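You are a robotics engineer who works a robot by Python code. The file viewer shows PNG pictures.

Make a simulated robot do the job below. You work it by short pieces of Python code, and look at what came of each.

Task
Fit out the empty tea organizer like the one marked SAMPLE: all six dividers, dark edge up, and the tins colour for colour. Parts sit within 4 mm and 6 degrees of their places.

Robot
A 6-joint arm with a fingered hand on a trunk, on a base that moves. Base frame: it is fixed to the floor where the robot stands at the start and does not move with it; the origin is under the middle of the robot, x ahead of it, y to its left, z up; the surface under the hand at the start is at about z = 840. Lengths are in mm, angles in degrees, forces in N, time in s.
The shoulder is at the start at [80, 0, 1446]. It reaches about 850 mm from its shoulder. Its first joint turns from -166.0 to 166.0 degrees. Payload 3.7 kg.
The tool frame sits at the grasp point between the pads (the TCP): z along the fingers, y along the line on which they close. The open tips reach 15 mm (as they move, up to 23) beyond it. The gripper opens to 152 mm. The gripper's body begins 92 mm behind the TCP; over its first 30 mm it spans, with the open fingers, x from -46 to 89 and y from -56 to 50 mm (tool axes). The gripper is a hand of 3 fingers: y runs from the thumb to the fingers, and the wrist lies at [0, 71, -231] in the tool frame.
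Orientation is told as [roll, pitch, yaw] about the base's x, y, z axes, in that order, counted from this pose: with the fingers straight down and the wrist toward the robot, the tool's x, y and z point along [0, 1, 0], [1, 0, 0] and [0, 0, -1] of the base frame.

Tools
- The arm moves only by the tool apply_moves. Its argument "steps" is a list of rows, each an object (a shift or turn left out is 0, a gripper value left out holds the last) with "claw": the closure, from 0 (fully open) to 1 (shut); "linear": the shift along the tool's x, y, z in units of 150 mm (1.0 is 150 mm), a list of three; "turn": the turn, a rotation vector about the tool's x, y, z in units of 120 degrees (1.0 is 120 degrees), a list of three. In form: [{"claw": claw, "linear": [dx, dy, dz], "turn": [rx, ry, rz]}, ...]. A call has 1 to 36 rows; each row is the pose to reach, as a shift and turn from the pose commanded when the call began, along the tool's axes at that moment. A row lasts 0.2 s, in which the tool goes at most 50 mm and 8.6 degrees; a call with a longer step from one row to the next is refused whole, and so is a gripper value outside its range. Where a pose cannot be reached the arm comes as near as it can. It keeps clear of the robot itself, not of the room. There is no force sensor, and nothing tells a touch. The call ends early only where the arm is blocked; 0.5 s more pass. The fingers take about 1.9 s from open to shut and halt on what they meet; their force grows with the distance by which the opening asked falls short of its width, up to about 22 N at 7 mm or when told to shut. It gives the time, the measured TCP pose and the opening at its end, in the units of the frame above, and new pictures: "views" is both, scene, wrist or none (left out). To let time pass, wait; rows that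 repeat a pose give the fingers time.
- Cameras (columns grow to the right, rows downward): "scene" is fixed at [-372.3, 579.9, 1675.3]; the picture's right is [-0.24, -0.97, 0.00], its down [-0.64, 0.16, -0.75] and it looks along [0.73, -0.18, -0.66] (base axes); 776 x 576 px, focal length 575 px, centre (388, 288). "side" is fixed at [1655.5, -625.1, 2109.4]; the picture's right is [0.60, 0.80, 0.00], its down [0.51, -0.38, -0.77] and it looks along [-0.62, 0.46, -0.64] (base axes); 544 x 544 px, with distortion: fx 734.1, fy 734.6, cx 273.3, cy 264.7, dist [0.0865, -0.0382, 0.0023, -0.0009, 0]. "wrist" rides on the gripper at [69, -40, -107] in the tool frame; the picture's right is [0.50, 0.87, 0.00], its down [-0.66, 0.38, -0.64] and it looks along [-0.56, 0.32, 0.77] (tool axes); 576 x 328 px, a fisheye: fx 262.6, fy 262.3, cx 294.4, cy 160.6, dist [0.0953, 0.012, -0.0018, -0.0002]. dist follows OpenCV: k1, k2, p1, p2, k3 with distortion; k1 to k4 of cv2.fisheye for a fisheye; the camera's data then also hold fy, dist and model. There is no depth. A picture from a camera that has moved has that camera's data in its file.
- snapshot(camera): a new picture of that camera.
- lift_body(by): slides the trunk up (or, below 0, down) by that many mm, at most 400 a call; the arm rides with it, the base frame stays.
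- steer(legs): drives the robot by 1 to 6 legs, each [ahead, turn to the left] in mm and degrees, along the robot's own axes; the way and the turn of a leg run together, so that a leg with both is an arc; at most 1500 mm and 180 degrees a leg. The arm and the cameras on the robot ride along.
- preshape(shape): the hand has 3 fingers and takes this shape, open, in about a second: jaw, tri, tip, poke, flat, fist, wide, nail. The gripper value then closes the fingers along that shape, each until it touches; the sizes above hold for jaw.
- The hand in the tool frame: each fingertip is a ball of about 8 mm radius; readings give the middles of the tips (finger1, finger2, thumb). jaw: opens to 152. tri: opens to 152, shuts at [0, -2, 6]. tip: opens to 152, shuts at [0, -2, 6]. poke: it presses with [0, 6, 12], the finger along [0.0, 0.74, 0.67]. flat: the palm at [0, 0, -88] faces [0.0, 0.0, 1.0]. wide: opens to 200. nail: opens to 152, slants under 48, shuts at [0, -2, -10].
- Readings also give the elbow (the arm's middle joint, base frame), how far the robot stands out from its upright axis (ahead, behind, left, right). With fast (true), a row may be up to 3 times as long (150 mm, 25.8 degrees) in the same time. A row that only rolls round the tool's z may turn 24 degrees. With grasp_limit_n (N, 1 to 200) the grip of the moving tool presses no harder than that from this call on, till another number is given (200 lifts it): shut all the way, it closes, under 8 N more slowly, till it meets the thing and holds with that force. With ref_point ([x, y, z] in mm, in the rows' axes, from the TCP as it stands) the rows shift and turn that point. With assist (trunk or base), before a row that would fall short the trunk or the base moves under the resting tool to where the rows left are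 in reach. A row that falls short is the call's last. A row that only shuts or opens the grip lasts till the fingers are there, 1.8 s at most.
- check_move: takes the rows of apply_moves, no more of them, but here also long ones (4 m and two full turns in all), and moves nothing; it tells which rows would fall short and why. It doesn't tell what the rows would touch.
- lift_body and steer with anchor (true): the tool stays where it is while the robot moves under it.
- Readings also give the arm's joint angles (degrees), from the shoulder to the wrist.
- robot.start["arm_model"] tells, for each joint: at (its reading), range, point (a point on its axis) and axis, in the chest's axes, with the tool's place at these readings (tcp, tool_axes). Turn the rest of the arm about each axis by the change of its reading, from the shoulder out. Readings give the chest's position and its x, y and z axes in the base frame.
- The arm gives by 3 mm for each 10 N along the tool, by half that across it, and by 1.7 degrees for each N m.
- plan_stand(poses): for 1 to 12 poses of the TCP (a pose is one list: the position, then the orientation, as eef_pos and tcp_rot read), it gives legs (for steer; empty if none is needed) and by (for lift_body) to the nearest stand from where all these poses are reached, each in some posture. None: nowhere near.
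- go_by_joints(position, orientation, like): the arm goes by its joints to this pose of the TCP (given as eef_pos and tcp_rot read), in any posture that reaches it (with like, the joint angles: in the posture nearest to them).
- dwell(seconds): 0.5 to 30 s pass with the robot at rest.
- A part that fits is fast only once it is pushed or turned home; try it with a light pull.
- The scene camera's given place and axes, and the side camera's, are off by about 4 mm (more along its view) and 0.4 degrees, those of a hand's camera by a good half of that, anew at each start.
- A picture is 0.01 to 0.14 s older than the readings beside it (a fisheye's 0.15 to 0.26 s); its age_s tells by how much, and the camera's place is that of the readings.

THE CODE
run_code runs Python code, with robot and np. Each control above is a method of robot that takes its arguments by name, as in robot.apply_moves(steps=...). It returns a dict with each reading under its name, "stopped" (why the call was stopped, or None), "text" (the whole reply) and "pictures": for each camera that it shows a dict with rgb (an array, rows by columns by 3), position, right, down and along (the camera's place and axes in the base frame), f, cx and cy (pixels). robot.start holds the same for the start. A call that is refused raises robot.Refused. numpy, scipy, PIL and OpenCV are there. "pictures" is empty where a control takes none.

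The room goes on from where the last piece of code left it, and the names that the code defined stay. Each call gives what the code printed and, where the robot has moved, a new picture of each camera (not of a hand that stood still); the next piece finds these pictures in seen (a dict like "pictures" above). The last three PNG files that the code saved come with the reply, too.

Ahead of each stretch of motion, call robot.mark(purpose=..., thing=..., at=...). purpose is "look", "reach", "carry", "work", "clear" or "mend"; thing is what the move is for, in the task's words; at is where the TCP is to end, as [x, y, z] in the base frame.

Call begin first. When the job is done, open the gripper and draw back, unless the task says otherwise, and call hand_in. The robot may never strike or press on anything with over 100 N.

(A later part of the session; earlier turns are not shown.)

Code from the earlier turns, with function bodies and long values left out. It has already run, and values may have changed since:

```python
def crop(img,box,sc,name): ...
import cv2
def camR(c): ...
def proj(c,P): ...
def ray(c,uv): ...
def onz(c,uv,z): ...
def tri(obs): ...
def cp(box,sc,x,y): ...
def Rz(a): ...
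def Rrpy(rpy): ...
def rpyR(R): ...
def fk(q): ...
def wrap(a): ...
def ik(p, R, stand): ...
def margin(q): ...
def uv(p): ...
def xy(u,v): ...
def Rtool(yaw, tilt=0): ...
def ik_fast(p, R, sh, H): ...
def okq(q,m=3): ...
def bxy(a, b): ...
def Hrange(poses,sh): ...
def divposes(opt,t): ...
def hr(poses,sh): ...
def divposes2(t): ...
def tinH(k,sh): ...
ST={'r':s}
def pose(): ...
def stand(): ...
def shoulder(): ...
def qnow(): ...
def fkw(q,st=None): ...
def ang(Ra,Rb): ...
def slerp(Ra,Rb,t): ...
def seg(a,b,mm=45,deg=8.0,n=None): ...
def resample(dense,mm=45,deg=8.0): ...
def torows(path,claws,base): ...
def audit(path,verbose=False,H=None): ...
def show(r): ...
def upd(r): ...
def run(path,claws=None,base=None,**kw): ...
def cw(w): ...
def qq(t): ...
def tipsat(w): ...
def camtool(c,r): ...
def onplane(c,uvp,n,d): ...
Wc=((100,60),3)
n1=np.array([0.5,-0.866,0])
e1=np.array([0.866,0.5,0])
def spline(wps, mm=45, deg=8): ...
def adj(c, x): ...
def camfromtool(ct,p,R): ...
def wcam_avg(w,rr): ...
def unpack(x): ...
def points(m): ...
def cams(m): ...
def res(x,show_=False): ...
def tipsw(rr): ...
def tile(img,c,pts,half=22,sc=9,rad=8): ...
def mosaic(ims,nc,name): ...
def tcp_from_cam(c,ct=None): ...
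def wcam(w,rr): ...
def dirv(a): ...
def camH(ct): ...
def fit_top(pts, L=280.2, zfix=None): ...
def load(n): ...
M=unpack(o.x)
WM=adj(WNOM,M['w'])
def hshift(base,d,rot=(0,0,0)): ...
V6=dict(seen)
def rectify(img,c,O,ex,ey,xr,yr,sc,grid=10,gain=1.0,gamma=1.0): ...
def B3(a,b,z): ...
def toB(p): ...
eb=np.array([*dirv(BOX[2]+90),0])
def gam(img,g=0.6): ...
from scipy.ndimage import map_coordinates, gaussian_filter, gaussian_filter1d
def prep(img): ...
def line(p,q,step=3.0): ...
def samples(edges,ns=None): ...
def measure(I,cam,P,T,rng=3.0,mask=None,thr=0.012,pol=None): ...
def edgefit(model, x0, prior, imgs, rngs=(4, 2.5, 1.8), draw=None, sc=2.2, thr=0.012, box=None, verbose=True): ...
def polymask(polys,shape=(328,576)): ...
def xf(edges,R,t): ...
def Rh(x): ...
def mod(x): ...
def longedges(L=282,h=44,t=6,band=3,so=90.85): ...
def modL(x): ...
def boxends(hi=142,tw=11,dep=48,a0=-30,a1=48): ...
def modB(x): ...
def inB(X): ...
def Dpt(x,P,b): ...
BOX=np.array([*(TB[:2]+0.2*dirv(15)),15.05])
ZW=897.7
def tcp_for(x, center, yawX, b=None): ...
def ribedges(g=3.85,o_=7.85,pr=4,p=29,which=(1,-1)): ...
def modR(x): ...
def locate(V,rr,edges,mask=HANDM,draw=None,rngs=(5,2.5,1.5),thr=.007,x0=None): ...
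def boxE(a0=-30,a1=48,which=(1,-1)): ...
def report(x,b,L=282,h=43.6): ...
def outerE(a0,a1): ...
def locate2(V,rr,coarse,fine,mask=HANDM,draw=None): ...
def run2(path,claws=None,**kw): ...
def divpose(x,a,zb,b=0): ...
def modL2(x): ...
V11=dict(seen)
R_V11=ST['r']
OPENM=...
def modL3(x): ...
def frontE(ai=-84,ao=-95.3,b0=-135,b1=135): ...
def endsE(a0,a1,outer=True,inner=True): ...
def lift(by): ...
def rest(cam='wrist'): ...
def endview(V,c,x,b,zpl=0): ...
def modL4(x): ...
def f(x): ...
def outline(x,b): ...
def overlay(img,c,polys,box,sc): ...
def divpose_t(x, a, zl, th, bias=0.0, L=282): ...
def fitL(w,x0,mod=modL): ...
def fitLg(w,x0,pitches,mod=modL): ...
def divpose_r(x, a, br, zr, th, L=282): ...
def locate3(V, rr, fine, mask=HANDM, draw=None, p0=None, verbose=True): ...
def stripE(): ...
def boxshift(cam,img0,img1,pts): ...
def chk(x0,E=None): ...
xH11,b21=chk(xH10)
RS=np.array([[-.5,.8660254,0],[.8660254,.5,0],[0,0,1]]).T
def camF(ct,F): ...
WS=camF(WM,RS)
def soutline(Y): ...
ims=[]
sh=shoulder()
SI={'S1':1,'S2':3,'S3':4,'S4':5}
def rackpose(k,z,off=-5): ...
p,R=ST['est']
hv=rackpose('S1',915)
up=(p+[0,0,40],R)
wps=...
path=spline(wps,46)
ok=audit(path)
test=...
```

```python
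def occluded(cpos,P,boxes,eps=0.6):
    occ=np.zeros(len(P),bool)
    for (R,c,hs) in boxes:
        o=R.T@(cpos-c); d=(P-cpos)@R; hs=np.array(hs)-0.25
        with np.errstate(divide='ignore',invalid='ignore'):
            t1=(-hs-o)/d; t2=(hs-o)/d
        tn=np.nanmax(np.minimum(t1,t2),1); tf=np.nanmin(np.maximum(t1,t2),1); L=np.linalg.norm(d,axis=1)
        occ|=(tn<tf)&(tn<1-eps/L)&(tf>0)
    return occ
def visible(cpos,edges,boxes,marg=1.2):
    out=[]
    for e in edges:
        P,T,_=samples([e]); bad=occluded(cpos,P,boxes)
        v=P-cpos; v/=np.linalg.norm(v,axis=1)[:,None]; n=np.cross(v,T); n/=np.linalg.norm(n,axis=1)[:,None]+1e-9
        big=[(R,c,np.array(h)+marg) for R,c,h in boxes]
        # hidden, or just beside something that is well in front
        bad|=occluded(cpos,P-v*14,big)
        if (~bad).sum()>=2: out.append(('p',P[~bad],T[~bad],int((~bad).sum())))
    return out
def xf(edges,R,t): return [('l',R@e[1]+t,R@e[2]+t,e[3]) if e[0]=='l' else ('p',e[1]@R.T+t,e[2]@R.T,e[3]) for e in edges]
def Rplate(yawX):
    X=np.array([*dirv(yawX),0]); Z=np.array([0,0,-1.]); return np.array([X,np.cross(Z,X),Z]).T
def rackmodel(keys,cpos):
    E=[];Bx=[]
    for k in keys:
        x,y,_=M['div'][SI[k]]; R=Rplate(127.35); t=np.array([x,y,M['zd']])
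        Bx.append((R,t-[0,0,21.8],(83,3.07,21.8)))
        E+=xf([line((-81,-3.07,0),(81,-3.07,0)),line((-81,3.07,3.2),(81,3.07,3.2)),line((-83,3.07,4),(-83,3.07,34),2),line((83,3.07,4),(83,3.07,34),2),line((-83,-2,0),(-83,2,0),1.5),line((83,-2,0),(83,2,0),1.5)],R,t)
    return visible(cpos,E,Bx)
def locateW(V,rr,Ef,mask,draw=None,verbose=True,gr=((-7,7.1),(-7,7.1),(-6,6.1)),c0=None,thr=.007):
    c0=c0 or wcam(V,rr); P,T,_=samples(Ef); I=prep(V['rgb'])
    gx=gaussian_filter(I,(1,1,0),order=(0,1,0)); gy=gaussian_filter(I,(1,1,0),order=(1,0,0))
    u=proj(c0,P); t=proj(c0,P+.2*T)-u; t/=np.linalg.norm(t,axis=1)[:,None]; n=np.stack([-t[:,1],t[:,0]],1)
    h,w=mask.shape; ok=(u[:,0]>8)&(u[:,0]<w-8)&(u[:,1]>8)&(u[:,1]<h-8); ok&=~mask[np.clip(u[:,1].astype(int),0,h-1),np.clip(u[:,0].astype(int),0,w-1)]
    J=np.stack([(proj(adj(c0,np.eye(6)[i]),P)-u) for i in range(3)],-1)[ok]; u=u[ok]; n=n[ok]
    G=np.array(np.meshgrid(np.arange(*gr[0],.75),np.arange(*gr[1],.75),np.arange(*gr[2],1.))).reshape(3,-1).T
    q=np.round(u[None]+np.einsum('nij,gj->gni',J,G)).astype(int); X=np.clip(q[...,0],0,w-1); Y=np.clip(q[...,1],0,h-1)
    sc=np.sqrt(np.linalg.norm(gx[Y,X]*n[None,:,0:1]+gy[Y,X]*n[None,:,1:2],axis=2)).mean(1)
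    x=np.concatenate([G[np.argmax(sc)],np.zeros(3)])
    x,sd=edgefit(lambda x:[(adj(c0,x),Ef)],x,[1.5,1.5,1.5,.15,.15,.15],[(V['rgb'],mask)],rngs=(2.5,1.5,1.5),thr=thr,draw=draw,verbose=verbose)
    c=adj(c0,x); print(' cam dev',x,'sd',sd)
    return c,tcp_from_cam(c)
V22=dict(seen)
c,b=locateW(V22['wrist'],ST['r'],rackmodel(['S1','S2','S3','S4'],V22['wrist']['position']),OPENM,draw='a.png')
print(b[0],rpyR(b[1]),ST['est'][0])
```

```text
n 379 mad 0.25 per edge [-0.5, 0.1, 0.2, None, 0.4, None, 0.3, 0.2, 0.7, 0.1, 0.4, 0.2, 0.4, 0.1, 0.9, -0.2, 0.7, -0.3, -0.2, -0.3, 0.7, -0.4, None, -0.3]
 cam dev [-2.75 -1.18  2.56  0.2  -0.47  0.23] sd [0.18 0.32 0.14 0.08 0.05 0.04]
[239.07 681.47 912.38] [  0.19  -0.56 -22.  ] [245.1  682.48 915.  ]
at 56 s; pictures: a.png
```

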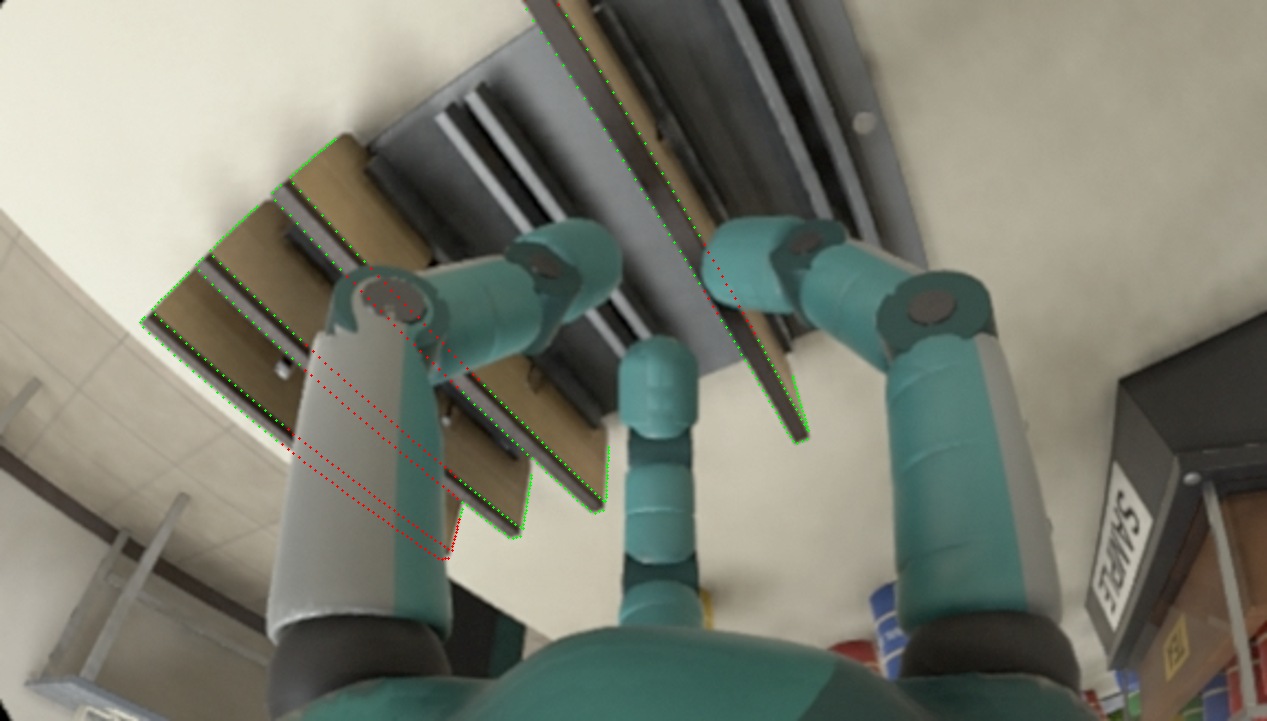

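```python
KS=['S1','S2','S3','S4']
def plateE(): return [line((-81,-3.07,0),(81,-3.07,0)),line((-81,3.07,3.2),(81,3.07,3.2)),line((-83,3.07,4),(-83,3.07,34),2),line((83,3.07,4),(83,3.07,34),2),line((-83,-2,0),(-83,2,0),1.5),line((83,-2,0),(83,2,0),1.5)]
RK={k:np.array([*M['div'][SI[k]][:2],127.35]) for k in KS}; ZD=M['zd']
def rackvis(keys,cpos,extra=()):
    Bx=[(Rplate(RK[k][2]),np.array([*RK[k][:2],ZD-21.8]),(83,3.07,21.8)) for k in keys]+[(Rplate(127.2),np.array([*M['div'][i][:2],ZD-21.8]),(141,3.07,21.8)) for i in extra]
    out={}
    for k in keys:
        R=Rplate(RK[k][2]); t=np.array([*RK[k][:2],ZD]); out[k]=xf(visible(cpos,xf(plateE(),R,t),Bx),R.T,-R.T@t)
    return out
def rackmodel(keys,cpos,extra=()):
    v=rackvis(keys,cpos,extra); return sum([xf(v[k],Rplate(RK[k][2]),np.array([*RK[k][:2],ZD])) for k in keys],[])
c22=c
c11,_=locateW(V11['wrist'],R_V11,rackmodel(KS,V11['wrist']['position'],(2,)),OPENM,verbose=False)
vis=[rackvis(KS,c22['position']),rackvis(KS,c11['position'],(2,))]
def modK(x):
    out=[]
    for j,cc in enumerate((c22,c11)):
        E=sum([xf(vis[j][k],Rplate(RK[k][2]+x[12+3*i+2]),np.array([*(RK[k][:2]+x[12+3*i:14+3*i]),ZD])) for i,k in enumerate(KS)],[])
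        out.append((adj(cc,x[6*j:6*j+6]),E))
    return out
x,sd=edgefit(modK,np.zeros(24),[2,2,2,.2,.2,.2]*2+[.7,.7,.15]*4,[(V22['wrist']['rgb'],OPENM),(V11['wrist']['rgb'],OPENM)],rngs=(2,1.5,1.5),thr=.008); print(x.reshape(-1,3))
for i,k in enumerate(KS): RK[k]=RK[k]+x[12+3*i:15+3*i]
b22=tcp_from_cam(adj(c22,x[:6])); print(b22[0],rpyR(b22[1]))
def rackpose(k,z,off=-5,Y=5):
    x,y,a=RK[k]; return (np.array([*(np.array([x,y])-Y*dirv(a-90)-off*dirv(a)),z]),Rtool(a-150))
print(rackpose('S1',ZD-2.5)[0],rpyR(rackpose('S1',ZD)[1]))
```

```text
cam dev [-1.56  0.28  3.65 -0.14 -0.4  -0.  ] sd [0.28 0.17 0.09 0.04 0.06 0.03]
 n 376 mad 0.11 per edge [-0.3, 0.2, 0.0, None, -0.5, None, 0.0, 0.0, -0.0, 0.0, -0.3, 0.2, 0.1, -0.1, 0.2, -0.0, 0.1, -0.0, 0.0, -0.0, 0.3, -0.0, None, 0.0]
 n 432 mad 0.12 per edge [-0.1, 0.1, 0.1, -0.0, -0.6, 0.7, 0.1, -0.2, None, None, None, None, 0.2, -0.1, -0.1, 0.1, -0.4, 0.2, -0.0, -0.0, 0.1, -0.1, -0.1, 0.0]
[[ 0.31 -0.   -0.87]
 [ 0.07 -0.06 -0.02]
 [-0.56 -0.29 -0.9 ]
 [ 0.06 -0.12 -0.04]
 [ 0.38  0.46 -0.04]
 [-0.19 -0.02  0.03]
 [-0.32 -0.36  0.04]
 [ 0.06 -0.27 -0.11]]
[239.46 681.96 913.16] [  0.16  -0.65 -21.97]
[245.48 682.94 883.51] [  0.     0.   -22.69]
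at 56 s; pictures: none, as the robot has not moved
```

```python
ST['est']=b22
def pickshort(k):
    g=rackpose(k,ZD-2.5); h1=(g[0]+[0,0,19],g[1])
    path=[h1]+seg(h1,g,n=3); up=[(g[0]+[0,0,z],g[1]) for z in (6,14,24,38,56,70)]
    if not (audit(path) and audit(up)): return
    robot.mark(purpose='reach',thing='short divider',at=g[0].tolist())
    run2(path+[g,g],[cw(24)]*5+[1])
    robot.mark(purpose='carry',thing='short divider',at=B3(5,SLOT[k]+5,893).tolist())
    r=run2(up,1); print([RS.T@np.array(t) for t in r['fingertips']])
SLOT={'S1':87,'S2':29,'S3':-29,'S4':-87}
pickshort('S1')
```

```text
rows 4 bad [] min [  76.57   54.31   31.53   39.48  -86.03   95.21 1156.42] max [  76.57   55.5    38.24   39.86  -81.78   98.75 1162.62]
rows 6 bad [] min [  76.57   53.97   33.95   39.37  -94.49   96.44 1154.64] max [  76.57   54.99   49.08   39.7   -83.24  105.71 1159.95]
t 58.3 pos [246.7, 685.9, 884.4] rot [0.2, 0.5, -23.1] w 3.8 q [-29.6, 55.1, 0.0, 32.4, 40.3, -81.9, 95.5] H [125.3, 52.8, 1327.1] stopped None
  tips [[13.4, 7.7, 5.0], [-7.5, 3.8, 5.4], [-0.2, -6.8, 5.5]]
t 60.0 pos [245.3, 684.7, 953.8] rot [0.3, 0.5, -23.1] w 4.5 q [-29.7, 54.2, 0.0, 49.7, 39.9, -94.3, 106.1] H [125.2, 52.7, 1327.1] stopped None
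  tips [[12.0, 6.8, 5.6], [-5.5, 2.6, 4.4], [-0.1, -6.2, 4.6]]
[array([ 0.11, 13.79,  5.6 ]), array([-5.  , -3.46,  4.4 ]), array([ 5.32, -3.19,  4.6 ])]
at 60 s; pictures: scene, wrist, side
```

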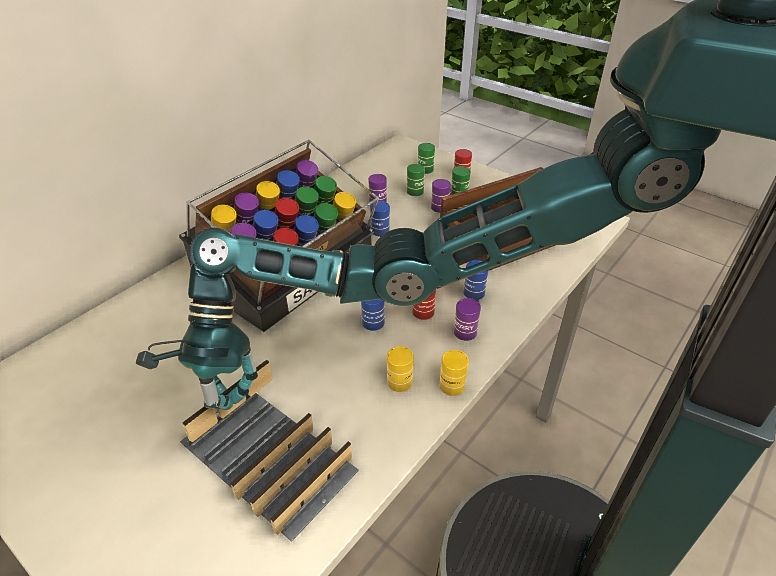

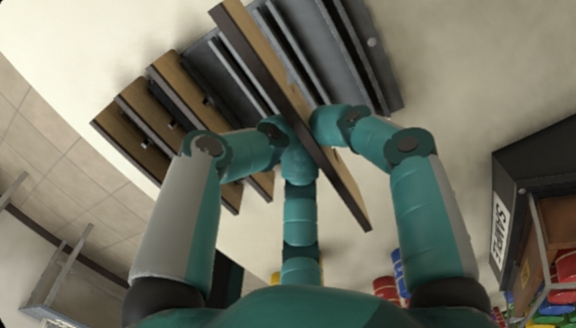

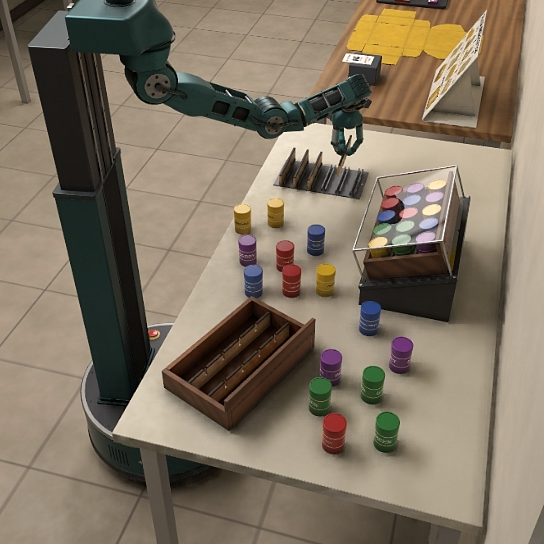

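```python
V23=dict(seen); R_V23=ST['r']
crop(gam(V23['wrist']['rgb'],.7),(195,0,395,245),4.5,'b.png')
SM=polymask([[(110,328),(130,250),(160,165),(178,148),(185,128),(215,124),(250,122),(262,110),(284,112),(300,140),(322,172),(322,328),(277,328),(277,168),(240,184),(225,200),(215,328)],
 [(305,112),(320,101),(365,101),(380,114),(420,124),(438,140),(442,160),(460,200),(482,280),(495,328),(395,328),(385,175),(350,153),(315,148)],[(100,328),(220,280),(380,280),(500,328)]])
def shortedges(L=166,h=43.6,t=6.15,band=3.2,sw=7.7,sp=29.0):
    return [line((L/2-2,-t/2,0),(14,-t/2,0)),line((-22,-t/2,0),(-L/2+2,-t/2,0)),
            line((L/2-2,t/2,band),(14,t/2,band)),line((-28,t/2,band),(-L/2+2,t/2,band)),
            line((L/2-6,t/2,h),(sp+8,t/2,h)),line((sp-8,t/2,h),(-10,t/2,h)),line((-48,t/2,h),(-L/2+5,t/2,h)),
            line((L/2,-t/2+.8,0),(L/2,t/2-.8,0),.6),line((L/2,t/2,4),(L/2,t/2,30),2),
            line((-L/2,t/2,4),(-L/2,t/2,h-7),1.5),line((-L/2,-t/2+1,0),(-L/2,t/2-1,0),.8)]
def modS(x): return [(WS,xf(shortedges(*x[6:10]),Rh(x[3:6]),x[:3]))]
def gridinit(w,mod,x0,axes,mask):
    I=prep(w['rgb']); gx=gaussian_filter(I,(1,1,0),order=(0,1,0)); gy=gaussian_filter(I,(1,1,0),order=(1,0,0)); x0=np.array(x0,float)
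    cam,ed=mod(x0)[0]; P,T,_=samples(ed); ns=[e[3] for e in ed]
    u=proj(cam,P); t=proj(cam,P+.2*T)-u; t/=np.linalg.norm(t,axis=1)[:,None]; n=np.stack([-t[:,1],t[:,0]],1); h,wd=mask.shape
    ok=~mask[np.clip(u[:,1].astype(int),0,h-1),np.clip(u[:,0].astype(int),0,wd-1)]
    J=np.stack([proj(cam,samples(mod(x0+np.eye(len(x0))[i])[0][1],ns)[0])-u for i in axes],-1)[ok]; u=u[ok]; n=n[ok]
    G=np.array(np.meshgrid(*axes.values())).reshape(len(axes),-1).T
    q=np.round(u[None]+np.einsum('nij,gj->gni',J,G)).astype(int); X=np.clip(q[...,0],0,wd-1); Y=np.clip(q[...,1],0,h-1)
    sc=np.sqrt(np.linalg.norm(gx[Y,X]*n[None,:,0:1]+gy[Y,X]*n[None,:,1:2],axis=2)).mean(1)
    x=x0.copy(); x[list(axes)]+=G[np.argmax(sc)]; return x
x=gridinit(V23['wrist'],modS,[-5,5,-2.5,0,0,0,166,43.6,6.15,3.2],{0:np.arange(-4,4.1,1),1:np.arange(-1.5,1.6,.5),3:np.arange(-6,6.1,1.5),4:np.arange(-3,3.1,1),5:np.arange(-4,4.1,.5)},SM); print(x)
xS,sd=edgefit(modS,x,[3,2,3,3,3,3,0,0,0,0],[(V23['wrist']['rgb'],SM)],rngs=(3,2,1.5),thr=.008,draw='a.png',box=(195,0,395,245),sc=4.5); print(xS,sd)
```

```text
[ -5.     6.    -2.5    3.     0.    -0.5  166.    43.6    6.15   3.2 ]
 n 143 mad 0.11 per edge [-0.0, 0.8, -0.1, -0.1, 0.0, 0.1, -0.1, 0.0, None, 0.1, -0.1]
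[ -5.2    6.43  -3.78   3.43   0.3   -0.41 166.    43.6    6.15   3.2 ] [0.08 0.19 0.56 0.13 0.39 0.11 0.   0.   0.   0.  ]
at 60 s; pictures: b.png, a.png
```

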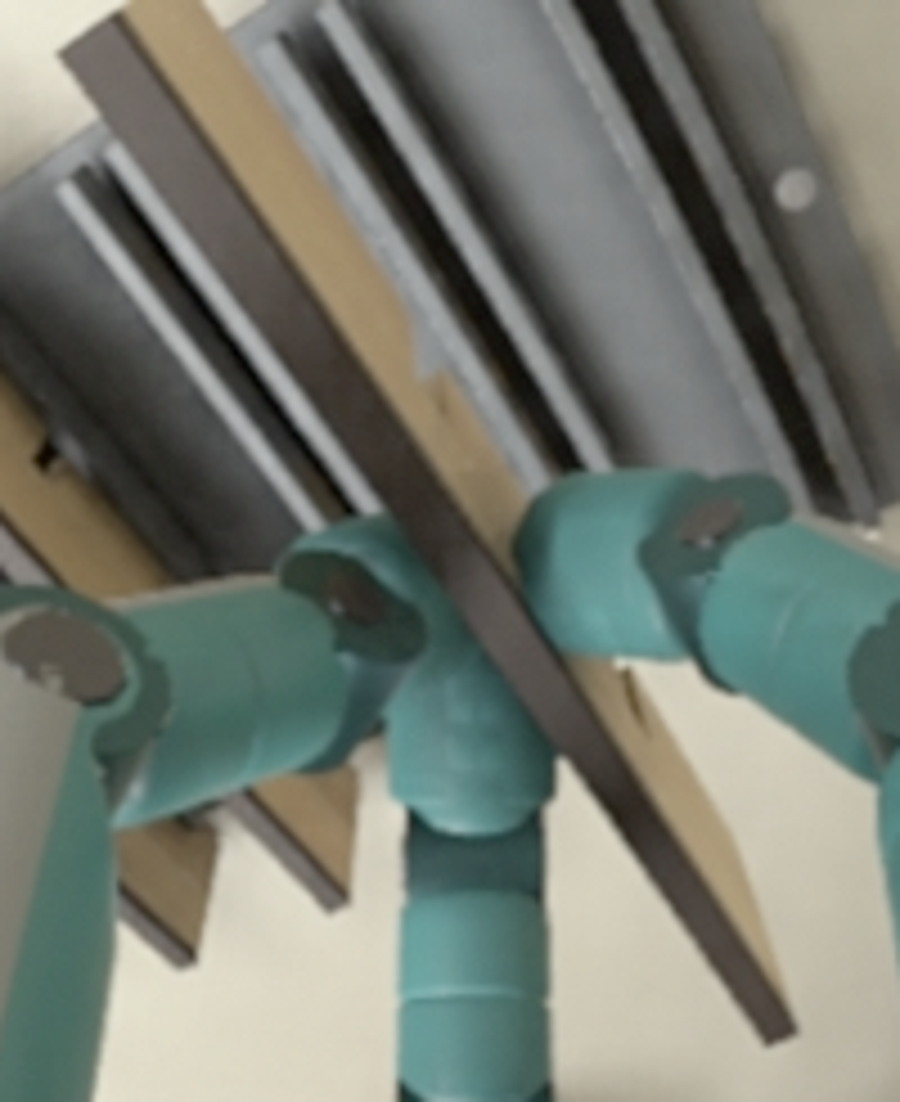

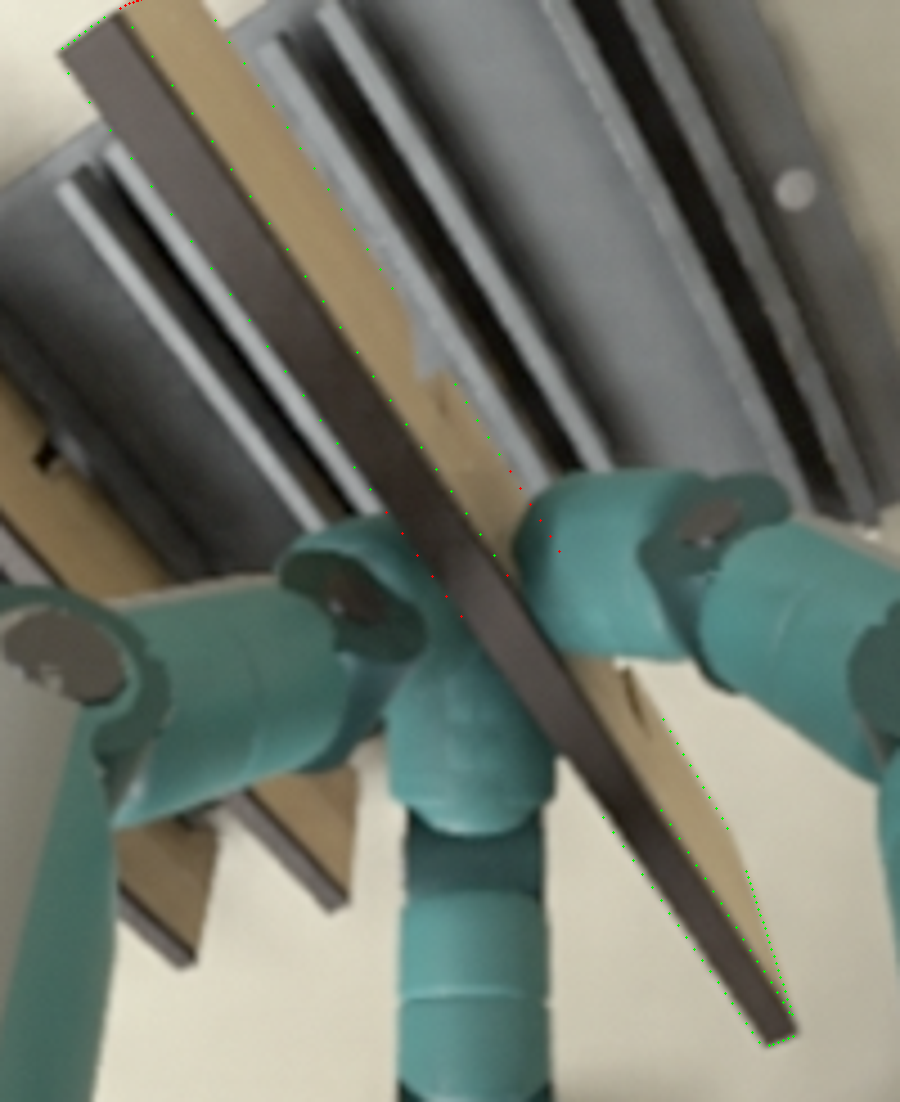

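```python
def shortpose(x,a,b,zb):
    Rd=Rplate(BOX[2]); Rhand=Rd@Rh(x[3:6]).T
    return (B3(a,b,ZW+zb+43.6)-Rhand@x[:3],Rhand@RS.T)
def carryshort(k,x,zb=6):
    hov=shortpose(x,0,SLOT[k],zb); p0=uv(ST['est'][0]); vv=(p0[1]+590)/2
    wps=[ST['est'],(np.array([*xy(280,vv),971]),Rtool(-42)),(np.array([*xy(0,598),972]),Rtool(-95)),(np.array([*xy(-250,580),970]),slerp(Rtool(-126),hov[1],.3)),(hov[0]+[-3,10,10],hov[1]),hov]
    path=spline(wps,38); print(hov[0],rpyR(hov[1]))
    if audit(path): run2(path,1)
carryshort('S1',xS)
```

```text
[674.95  85.25 943.12] [   2.83   -1.95 -135.52]
rows 20 bad [] min [  -7.92   20.01   66.58   27.91 -111.68  114.77 1018.32] max [  73.9    46.91  121.9    39.52  -96.37  148.02 1119.48]
t 64.6 pos [669.9, 83.8, 937.2] rot [2.5, -2.0, -135.8] w 4.5 q [55.0, 31.1, 0.0, 92.8, 28.1, -96.1, 136.6] H [125.3, 52.7, 1327.1] stopped None
  tips [[12.0, 6.8, 5.6], [-5.5, 2.6, 4.4], [-0.1, -6.2, 4.6]]
at 65 s; pictures: scene, wrist, side
```

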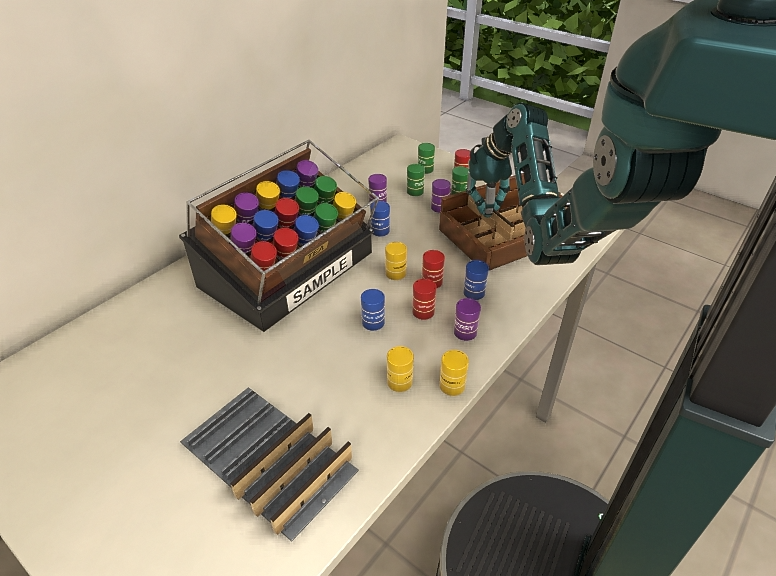

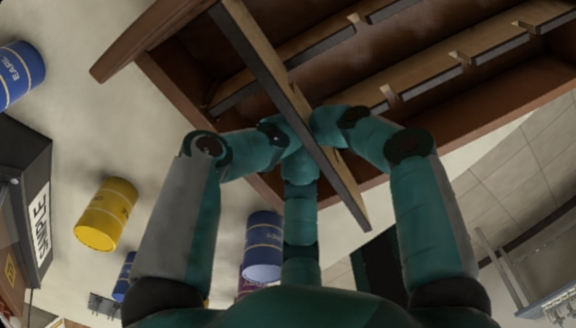

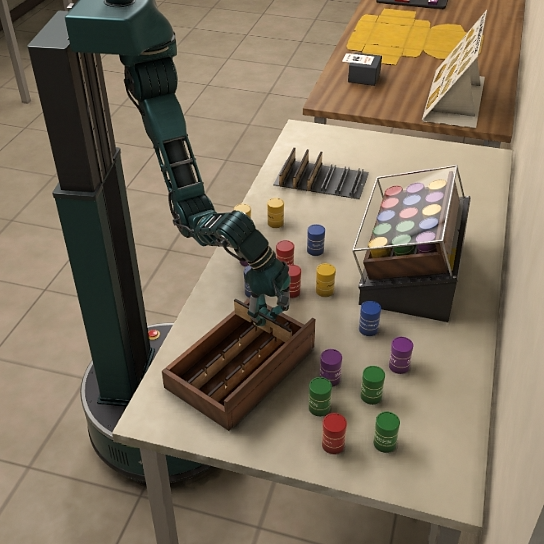

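```python
V24=dict(seen); R_V24=ST['r']
LA={'f':-29.0,'b':29.5}
def boxfull(cposB,shorts=(),extraboxes=()):
    # edges in the box frame (a,b,z from wall top)
    I3=np.eye(3); Bx=[(I3,np.array([0,s_*147.65,-28]),(95,5.65,28)) for s_ in (1,-1)]
    Bx+=[(I3,np.array([-89,0,-28]),(5.3,153,28)),(I3,np.array([89.6,0,-28]),(5.6,153,28)),(I3,np.array([91.8,0,18.1]),(3.6,153.3,18.1))]
    E=[]
    for s_ in (1,-1): E+=[line((-80,s_*142,0),(80,s_*142,0)),line((-90,s_*153.3,0),(84,s_*153.3,0))]
    E+=[line((-83.7,-138,0),(-83.7,138,0),4),line((-94.3,-150,0),(-94.3,150,0),4),line((88.2,-150,36.2),(88.2,150,36.2),5)]
    for a in LA.values():
        Bx.append((I3,np.array([a,0,-26.5]),(3.07,141,21.8))); sg=1 if cposB[0]>a else -1
        for b0,b1 in ((-137,-95),(-79,-37),(-21,21),(37,79),(95,137)):
            E+=[line((a-sg*3.07,b0,-4.6),(a-sg*3.07,b1,-4.6)),line((a+sg*3.07,b0,-7.8),(a+sg*3.07,b1,-7.8))]
    for b in shorts:
        Bx.append((I3,np.array([0,b,-26.5]),(83,3.07,21.8))); sg=1 if cposB[1]>b else -1
        for a0,a1 in ((-80,-36),(-22,22),(36,80)):
            E+=[line((a0,b-sg*3.07,-4.6),(a1,b-sg*3.07,-4.6)),line((a0,b+sg*3.07,-7.8),(a1,b+sg*3.07,-7.8))]
    return visible(cposB,E,Bx+list(extraboxes))
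def boxW(V,shorts=()):
    return xf(boxfull(toB(V['position'])-[0,0,ZW],shorts),Rz(BOX[2]),B3(0,0,ZW))
def platemask(x):
    P=np.array([(s1*83,s2*3.1,z) for s1 in (-1,-.5,0,.5,1) for s2 in (-1,1) for z in (0,43.6)])@Rh(x[3:6]).T+x[:3]
    m=np.zeros((328,576),np.uint8); cv2.fillConvexPoly(m,cv2.convexHull(np.round(proj(WS,P)).astype(np.int32)),1)
    return cv2.dilate(m,np.ones((9,9),np.uint8))>0
def SPt(x,P,b): return b[0]+b[1]@RS@(Rh(x[3:6])@np.array(P,float)+x[:3])
def reportS(x,b):
    for P in [(83,0,43.6),(-83,0,43.6),(83,0,0),(-83,0,0)]: print(P,toB(SPt(x,P,b))-[0,0,ZW])
def fitS(w,x0,draw=None,wide=False):
    x=gridinit(w,modS,x0,{0:np.arange(-2,2.1,.5),1:np.arange(-1,1.1,.5),3:np.arange(-3,3.1,1),4:np.arange(-6,6.1,.5) if wide else np.arange(-1.5,1.6,.5),5:np.arange(-2,2.1,.5)},SM)
    x,sd=edgefit(modS,x,[2,1,1,2,2,2,0,0,0,0],[(w['rgb'],SM)],rngs=(2,1.5,1.5),thr=.008,draw=draw,box=(195,0,395,245),sc=4); print(x[:6],sd[:6]); return x
xS2=fitS(V24['wrist'],xS,'b.png')
c24,b24=locateW(V24['wrist'],R_V24,boxW(V24['wrist']),SM|platemask(xS2),draw='a.png'); reportS(xS2,b24); print(b24[0],rpyR(b24[1]))
```

```text
n 134 mad 0.11 per edge [0.2, -0.0, -0.1, -0.0, 0.1, -0.0, 0.0, 0.0, None, 0.0, None]
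[-3.91  6.12 -2.51  2.66  0.38 -0.36] [0.1  0.18 0.58 0.13 0.37 0.1 ]
 n 296 mad 0.16 per edge [-0.2, 0.1, None, None, -0.0, 0.1, 0.6, 0.3, -0.1, 0.2, -0.2, 0.1, -0.2, None, -0.2, None, None, None, None, None, None, 0.3, None, 0.0, -0.5, -0.2, -0.4]
 cam dev [ 3.32 -3.51 -4.16  0.11  0.17  0.09] sd [0.32 0.23 0.24 0.07 0.07 0.03]
(83, 0, 43.6) [81.63 81.48 -0.36]
(-83, 0, 43.6) [-84.37  82.53   0.  ]
(83, 0, 0) [81.73 81.68 43.24]
(-83, 0, 0) [-84.27  82.73  43.6 ]
[673.79  79.75 938.26] [   2.3    -1.89 -135.82]
at 65 s; pictures: b.png, a.png
```

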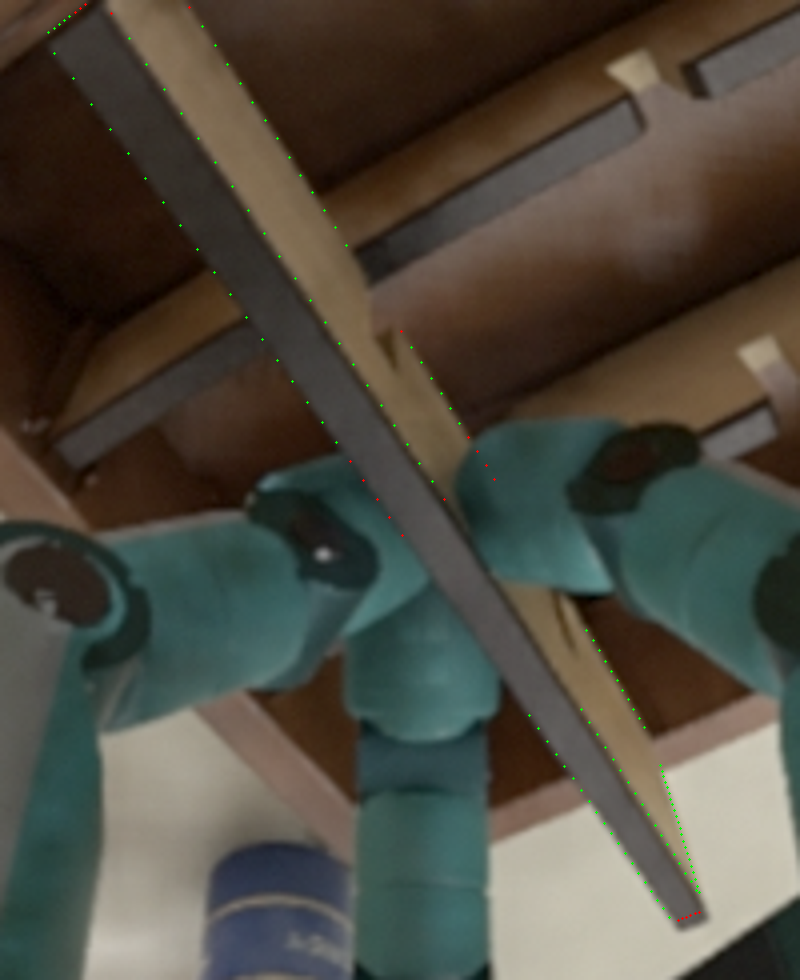

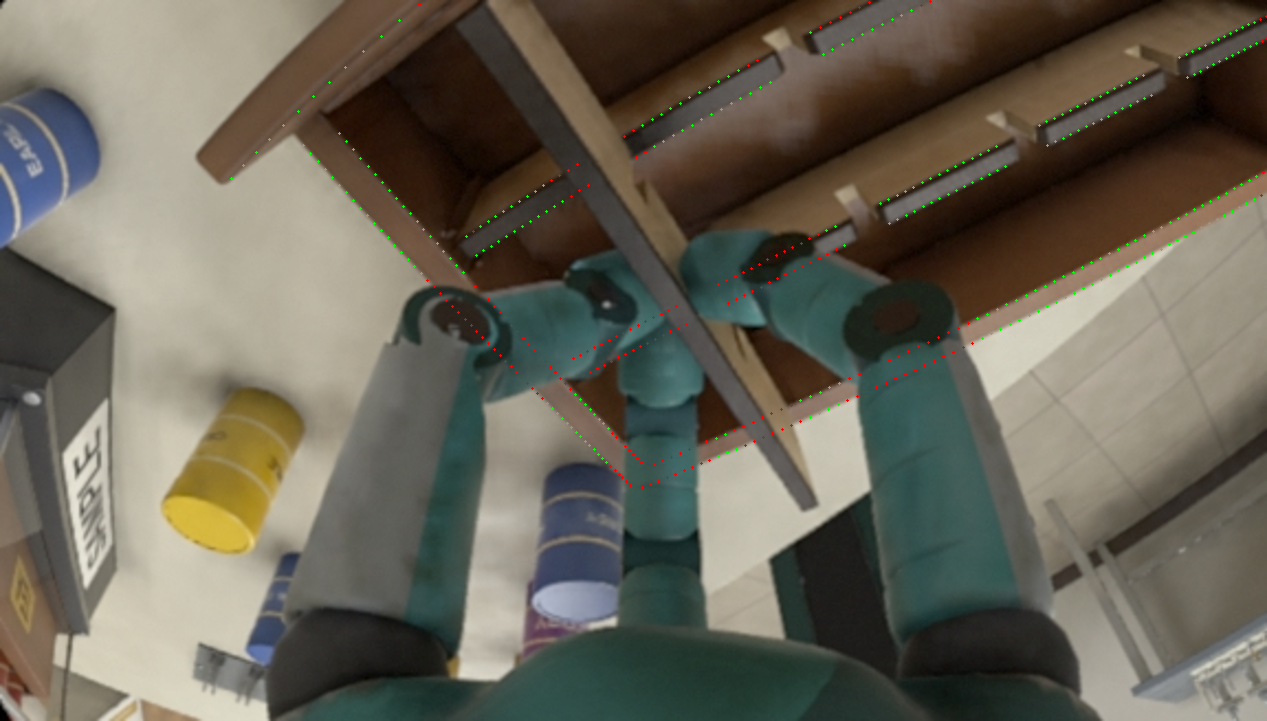

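```python
def fitS2(w,x0,draw=None,pr=(.3,.5,.5,1.5,.5,1)):
    x,sd=edgefit(modS,x0,[*pr,0,0,0,0],[(w['rgb'],SM)],rngs=(1.6,1.2,1.0),thr=.006,draw=draw,box=(195,0,395,245),sc=4); print(x[:6],sd[:6]); return x
x0=xS.copy(); x0[3]=2.7
xS2=fitS2(V24['wrist'],x0,'b.png'); reportS(xS2,b24)
pl=[([SPt(xS2,P,b24) for P in soutline(3.07)],(0,255,0))]+[([B3(84,b_,ZW) for b_ in (-142,142)],(255,255,0)),([B3(88.2,b_,ZW) for b_ in (-142,142)],(0,255,255))]
overlay(gam(V24['wrist']['rgb'],.75),c24,pl,(130,0,400,130),4.5).save('a.png')
```

```text
n 143 mad 0.16 per edge [0.2, 0.2, -0.2, 0.0, 0.1, 0.1, 0.1, 0.0, None, 0.4, -0.5]
[-5.    6.48 -3.8   2.82  0.33 -0.33] [0.08 0.11 0.35 0.11 0.25 0.08]
(83, 0, 43.6) [80.51 81.27  0.88]
(-83, 0, 43.6) [-85.49  82.42   1.38]
(83, 0, 0) [80.64 81.36 44.48]
(-83, 0, 0) [-85.36  82.5   44.98]
at 65 s; pictures: b.png, a.png
```

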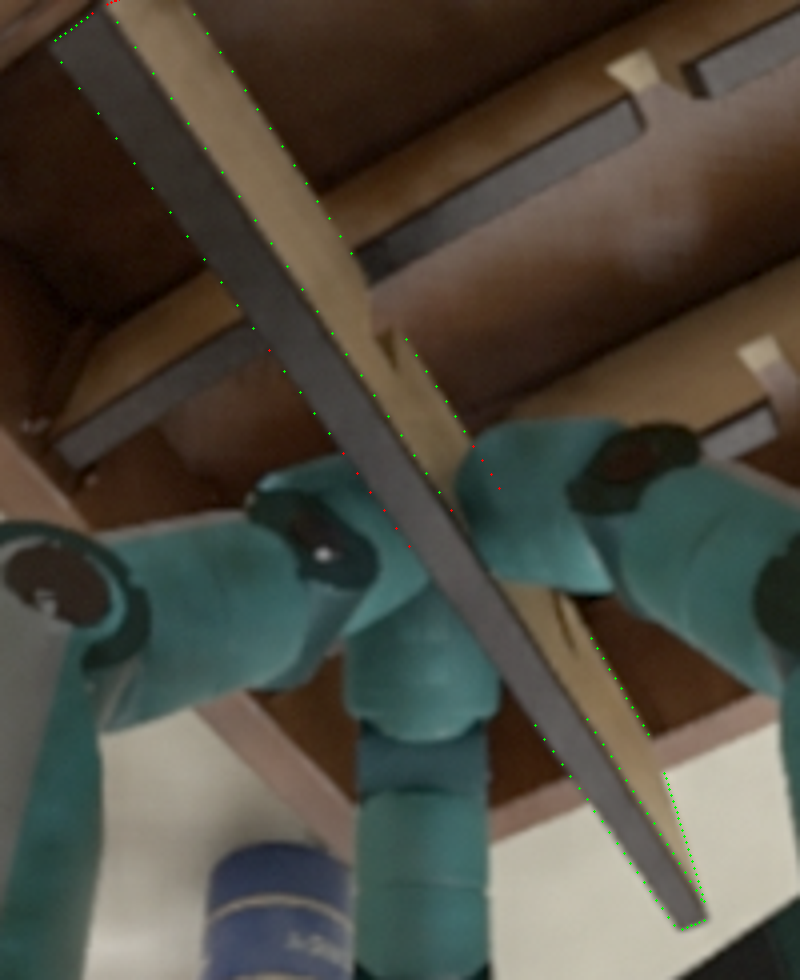

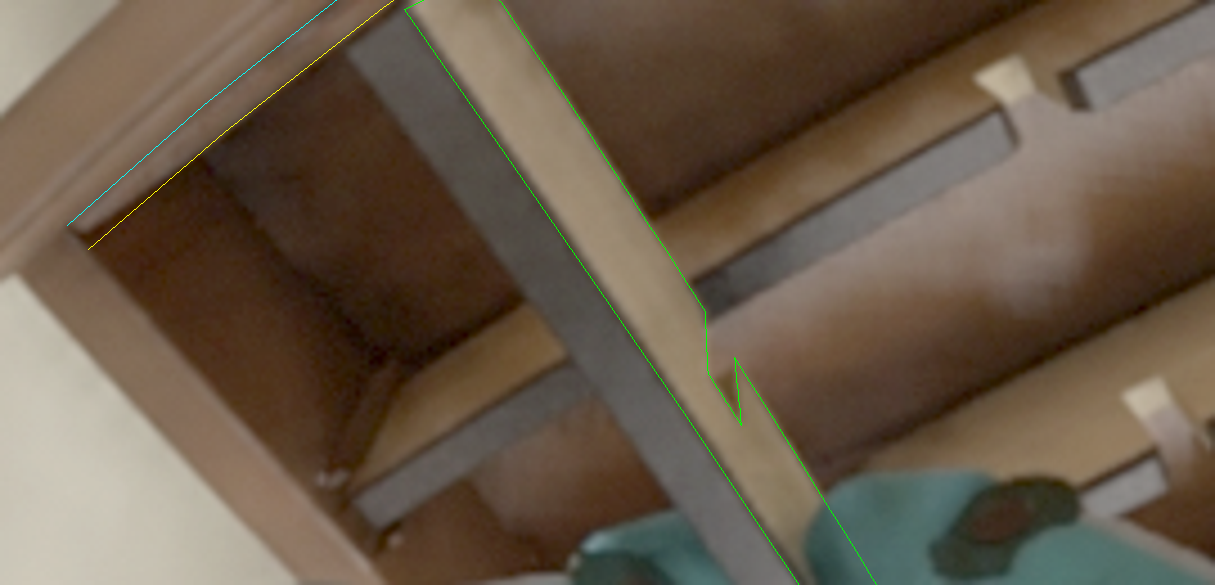

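```python
def boxpar(p,b0):
    af,ab,lf,lb,zl,ast=p
    E=[line((-80,142,0),(80,142,0)),line((-90,153.3,0),(84,153.3,0)),line((af,-138,0),(af,138,0),4),line((af-10.6,-150,0),(af-10.6,150,0),4),line((ab,b0[0],0),(ab,b0[1],0),2),line((ast,b0[0],36.2),(ast,150,36.2),3)]
    for a in (lf,lb):
        for s0,s1 in ((-137,-95),(-79,-37),(-21,21),(37,79),(95,137)):
            E+=[line((a-3.07,s0,zl),(a-3.07,s1,zl)),line((a+3.07,s0,zl-3.2),(a+3.07,s1,zl-3.2))]
    return E
def modBB(x): return [(adj(c24,x[:6]),xf(boxpar(x[6:],(70,136)),Rz(BOX[2]),B3(0,0,ZW)))]
x,sd=edgefit(modBB,[0,0,0,0,0,0,-83.7,84.5,-29,29.5,-4.6,88.2],[2,2,2,.15,.15,.15,.3,1.5,.6,.6,.5,1],[(V24['wrist']['rgb'],SM|platemask(xS2))],rngs=(2,1.5,1.2),thr=.006,draw='a.png'); print(x,sd)
c24b=adj(c24,x[:6]); b24b=tcp_from_cam(c24b); reportS(xS2,b24b)
ims=[rectify(V24['wrist']['rgb'],c24b,B3(a+3.07,0,ZW),-eb,[0,0,-1],(-100,45),(-5,40),8,gamma=.5) for a in x[8:10]]
eb=np.array([*dirv(BOX[2]+90),0])
ims=[rectify(V24['wrist']['rgb'],c24b,B3(a+3.07,0,ZW),-eb,[0,0,-1],(-50,95),(-5,40),8,gamma=.5) for a in x[8:10]]
mosaic(ims,1,'b.png')
```

```text
n 328 mad 0.11 per edge [-0.1, 0.1, -0.0, 0.0, 0.1, -0.0, 0.2, -0.1, 0.1, -0.1, 0.1, -0.1, 0.1, -0.1, None, None, None, None, None, None, 0.5, -0.3, 0.1, -0.2, 0.0, -0.1]
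[ -0.63  -0.06   1.64   0.07  -0.1   -0.03 -83.53  82.98 -28.75  29.29  -4.09  86.97] [0.45 0.31 0.69 0.08 0.1  0.04 0.28 0.48 0.33 0.34 0.42 0.49]
(83, 0, 43.6) [79.63 82.15 -0.49]
(-83, 0, 43.6) [-86.36  83.17   0.33]
(83, 0, 0) [79.85 82.27 43.11]
(-83, 0, 0) [-86.15  83.29  43.93]
at 65 s; pictures: a.png, b.png
```

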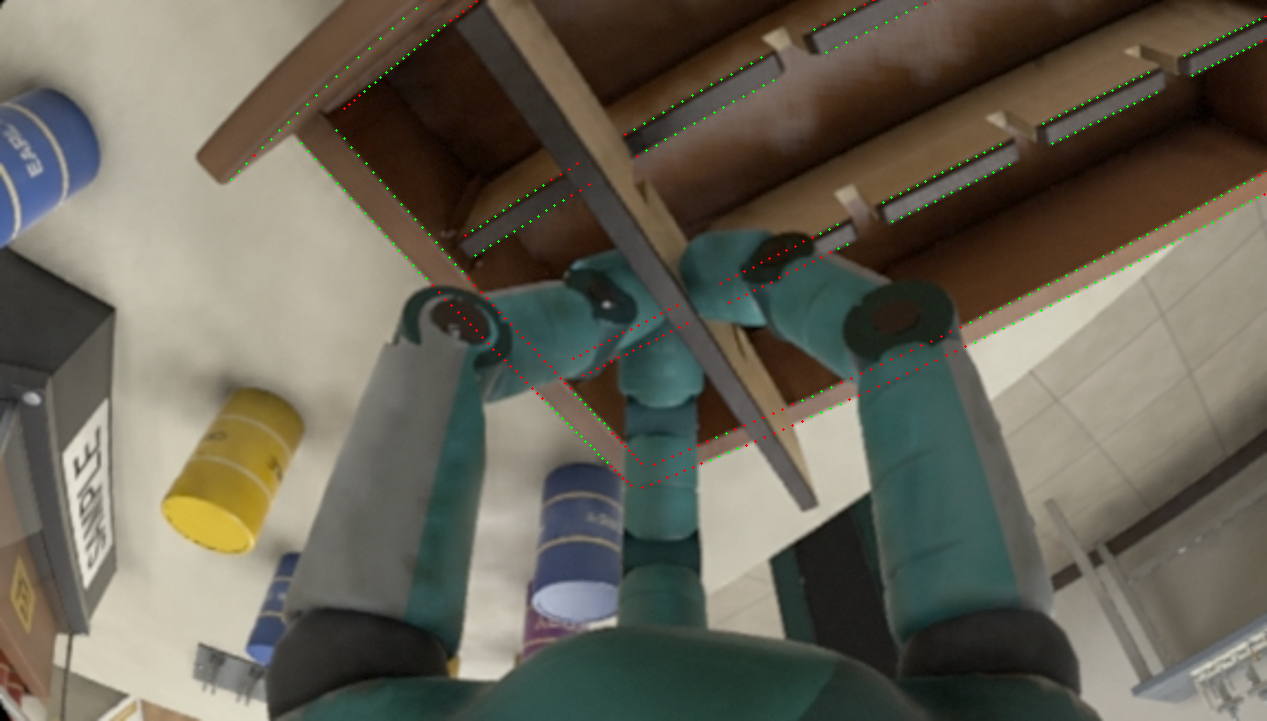

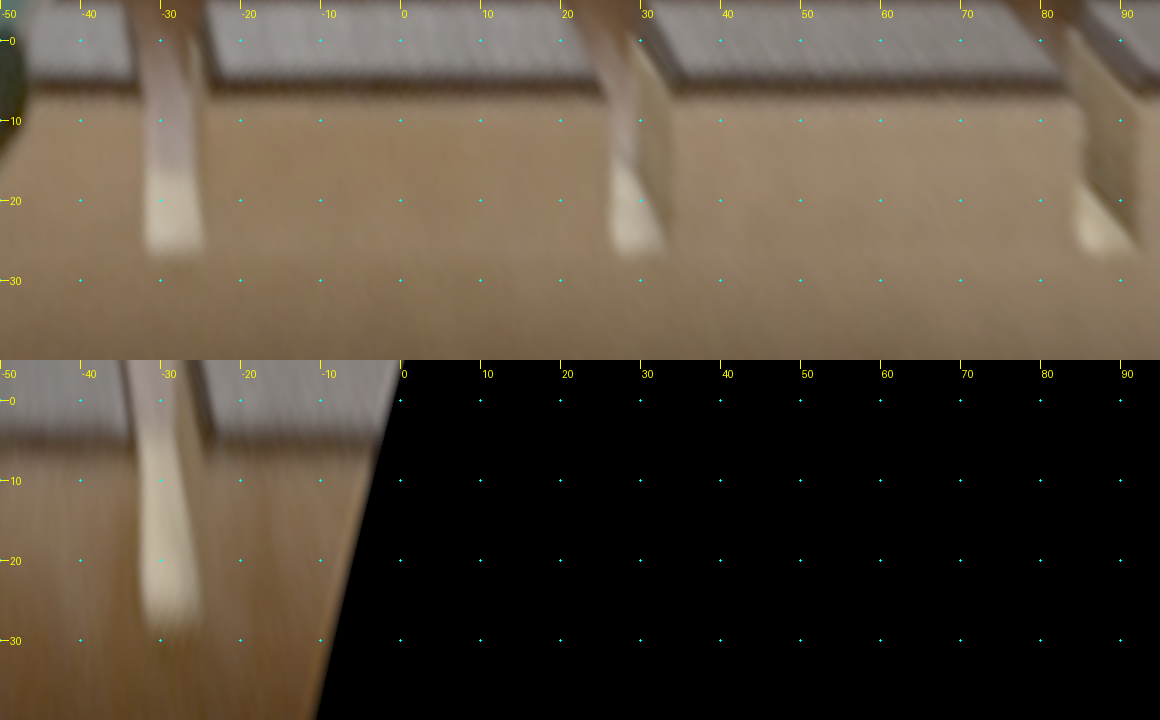

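```python
LA={'f':-28.75,'b':29.3}
def boxfull(cposB,shorts=(),extraboxes=(),brange=(-138,138)):
    I3=np.eye(3); Bx=[(I3,np.array([0,s_*147.65,-28]),(95,5.65,28)) for s_ in (1,-1)]
    Bx+=[(I3,np.array([-88.8,0,-28]),(5.3,153,28)),(I3,np.array([88.6,0,-28]),(5.6,153,28)),(I3,np.array([91,0,18.1]),(4,153.3,18.1))]
    E=[]
    for s_ in (1,-1): E+=[line((-80,s_*142,0),(80,s_*142,0)),line((-90,s_*153.3,0),(84,s_*153.3,0))]
    E+=[line((-83.5,-138,0),(-83.5,138,0),4),line((-94.1,-150,0),(-94.1,150,0),4),line((87,-150,36.2),(87,150,36.2),3),line((83,-136,0),(83,136,0),2)]
    zl=-4.1
    for a in LA.values():
        Bx.append((I3,np.array([a,0,zl-21.8]),(3.07,141,21.8))); sg=1 if cposB[0]>a else -1
        for b0,b1 in ((-137,-95),(-79,-37),(-21,21),(37,79),(95,137)):
            E+=[line((a-sg*3.07,b0,zl),(a-sg*3.07,b1,zl)),line((a+sg*3.07,b0,zl-3.2),(a+sg*3.07,b1,zl-3.2))]
        for b in (87,29,-29,-87):
            if b not in shorts:
                for s_ in (1,-1): E.append(line((a+sg*3.07,b-.55+s_*3.75,-25),(a+sg*3.07,b-.55+s_*3.75,-21),1))
    for b in shorts:
        b=b-.5; Bx.append((I3,np.array([0,b,zl-21.8]),(83,3.07,21.8))); sg=1 if cposB[1]>b else -1
        for a0,a1 in ((-80,-36),(-22,22),(36,80)):
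            E+=[line((a0,b-sg*3.07,zl),(a1,b-sg*3.07,zl)),line((a0,b+sg*3.07,zl-3.2),(a1,b+sg*3.07,zl-3.2))]
    return visible(cposB,E,Bx+list(extraboxes))
def chkS(x0,shorts=(),wide=False,gr=((-7,7.1),(-7,7.1),(-7,7.1))):
    w=rest(); ST['w']=w
    x=fitS(w,x0,None,True) if wide else x0
    x=fitS2(w,x,'b.png')
    c,b=locateW(w,ST['r'],boxW(w,shorts),SM|platemask(x),draw='a.png',verbose=False,gr=gr,thr=.006); reportS(x,b)
    print('tcp',toB(b[0]),rpyR(b[1]),'est',toB(ST['est'][0]),rpyR(ST['est'][1])); return x,b
ST['est']=b24b
t=shortpose(xS2,-0.3,86.5,2.5); path=seg(b24b,t,n=2)
if audit(path): run2(path,1); xS3,b25=chkS(xS2)
```

```text
rows 2 bad [] min [  -8.5    31.74   91.86   28.48  -95.99  136.35 1055.22] max [  -8.29   31.87   91.89   28.58  -95.98  136.47 1055.69]
t 65.3 pos [671.1, 88.1, 940.3] rot [2.5, -2.0, -135.8] w 4.5 q [54.4, 31.4, 0.0, 93.0, 27.8, -96.3, 137.2] H [125.5, 52.6, 1327.1] stopped None
  tips [[12.0, 6.8, 5.6], [-5.5, 2.6, 4.4], [-0.1, -6.2, 4.6]]
 n 142 mad 0.22 per edge [0.2, 0.3, -0.2, 0.1, 0.1, 0.1, 0.1, 0.1, None, 0.4, -0.5]
[-4.65  6.49 -3.82  2.83  0.37 -0.41] [0.08 0.11 0.35 0.11 0.25 0.07]
 cam dev [ 4.2  -3.46 -1.09  0.07  0.04  0.02] sd [0.22 0.17 0.11 0.06 0.06 0.02]
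(83, 0, 43.6) [81.4  85.19  1.46]
(-83, 0, 43.6) [-84.6   86.09   1.9 ]
(83, 0, 0) [81.52 85.4  45.06]
(-83, 0, 0) [-84.48  86.3   45.5 ]
tcp [  3.21  92.06 938.77] [   2.44   -1.98 -135.82] est [  4.72  92.75 939.66] [   2.29   -1.68 -135.42]
at 65 s; pictures: scene, wrist, side, b.png, a.png
```

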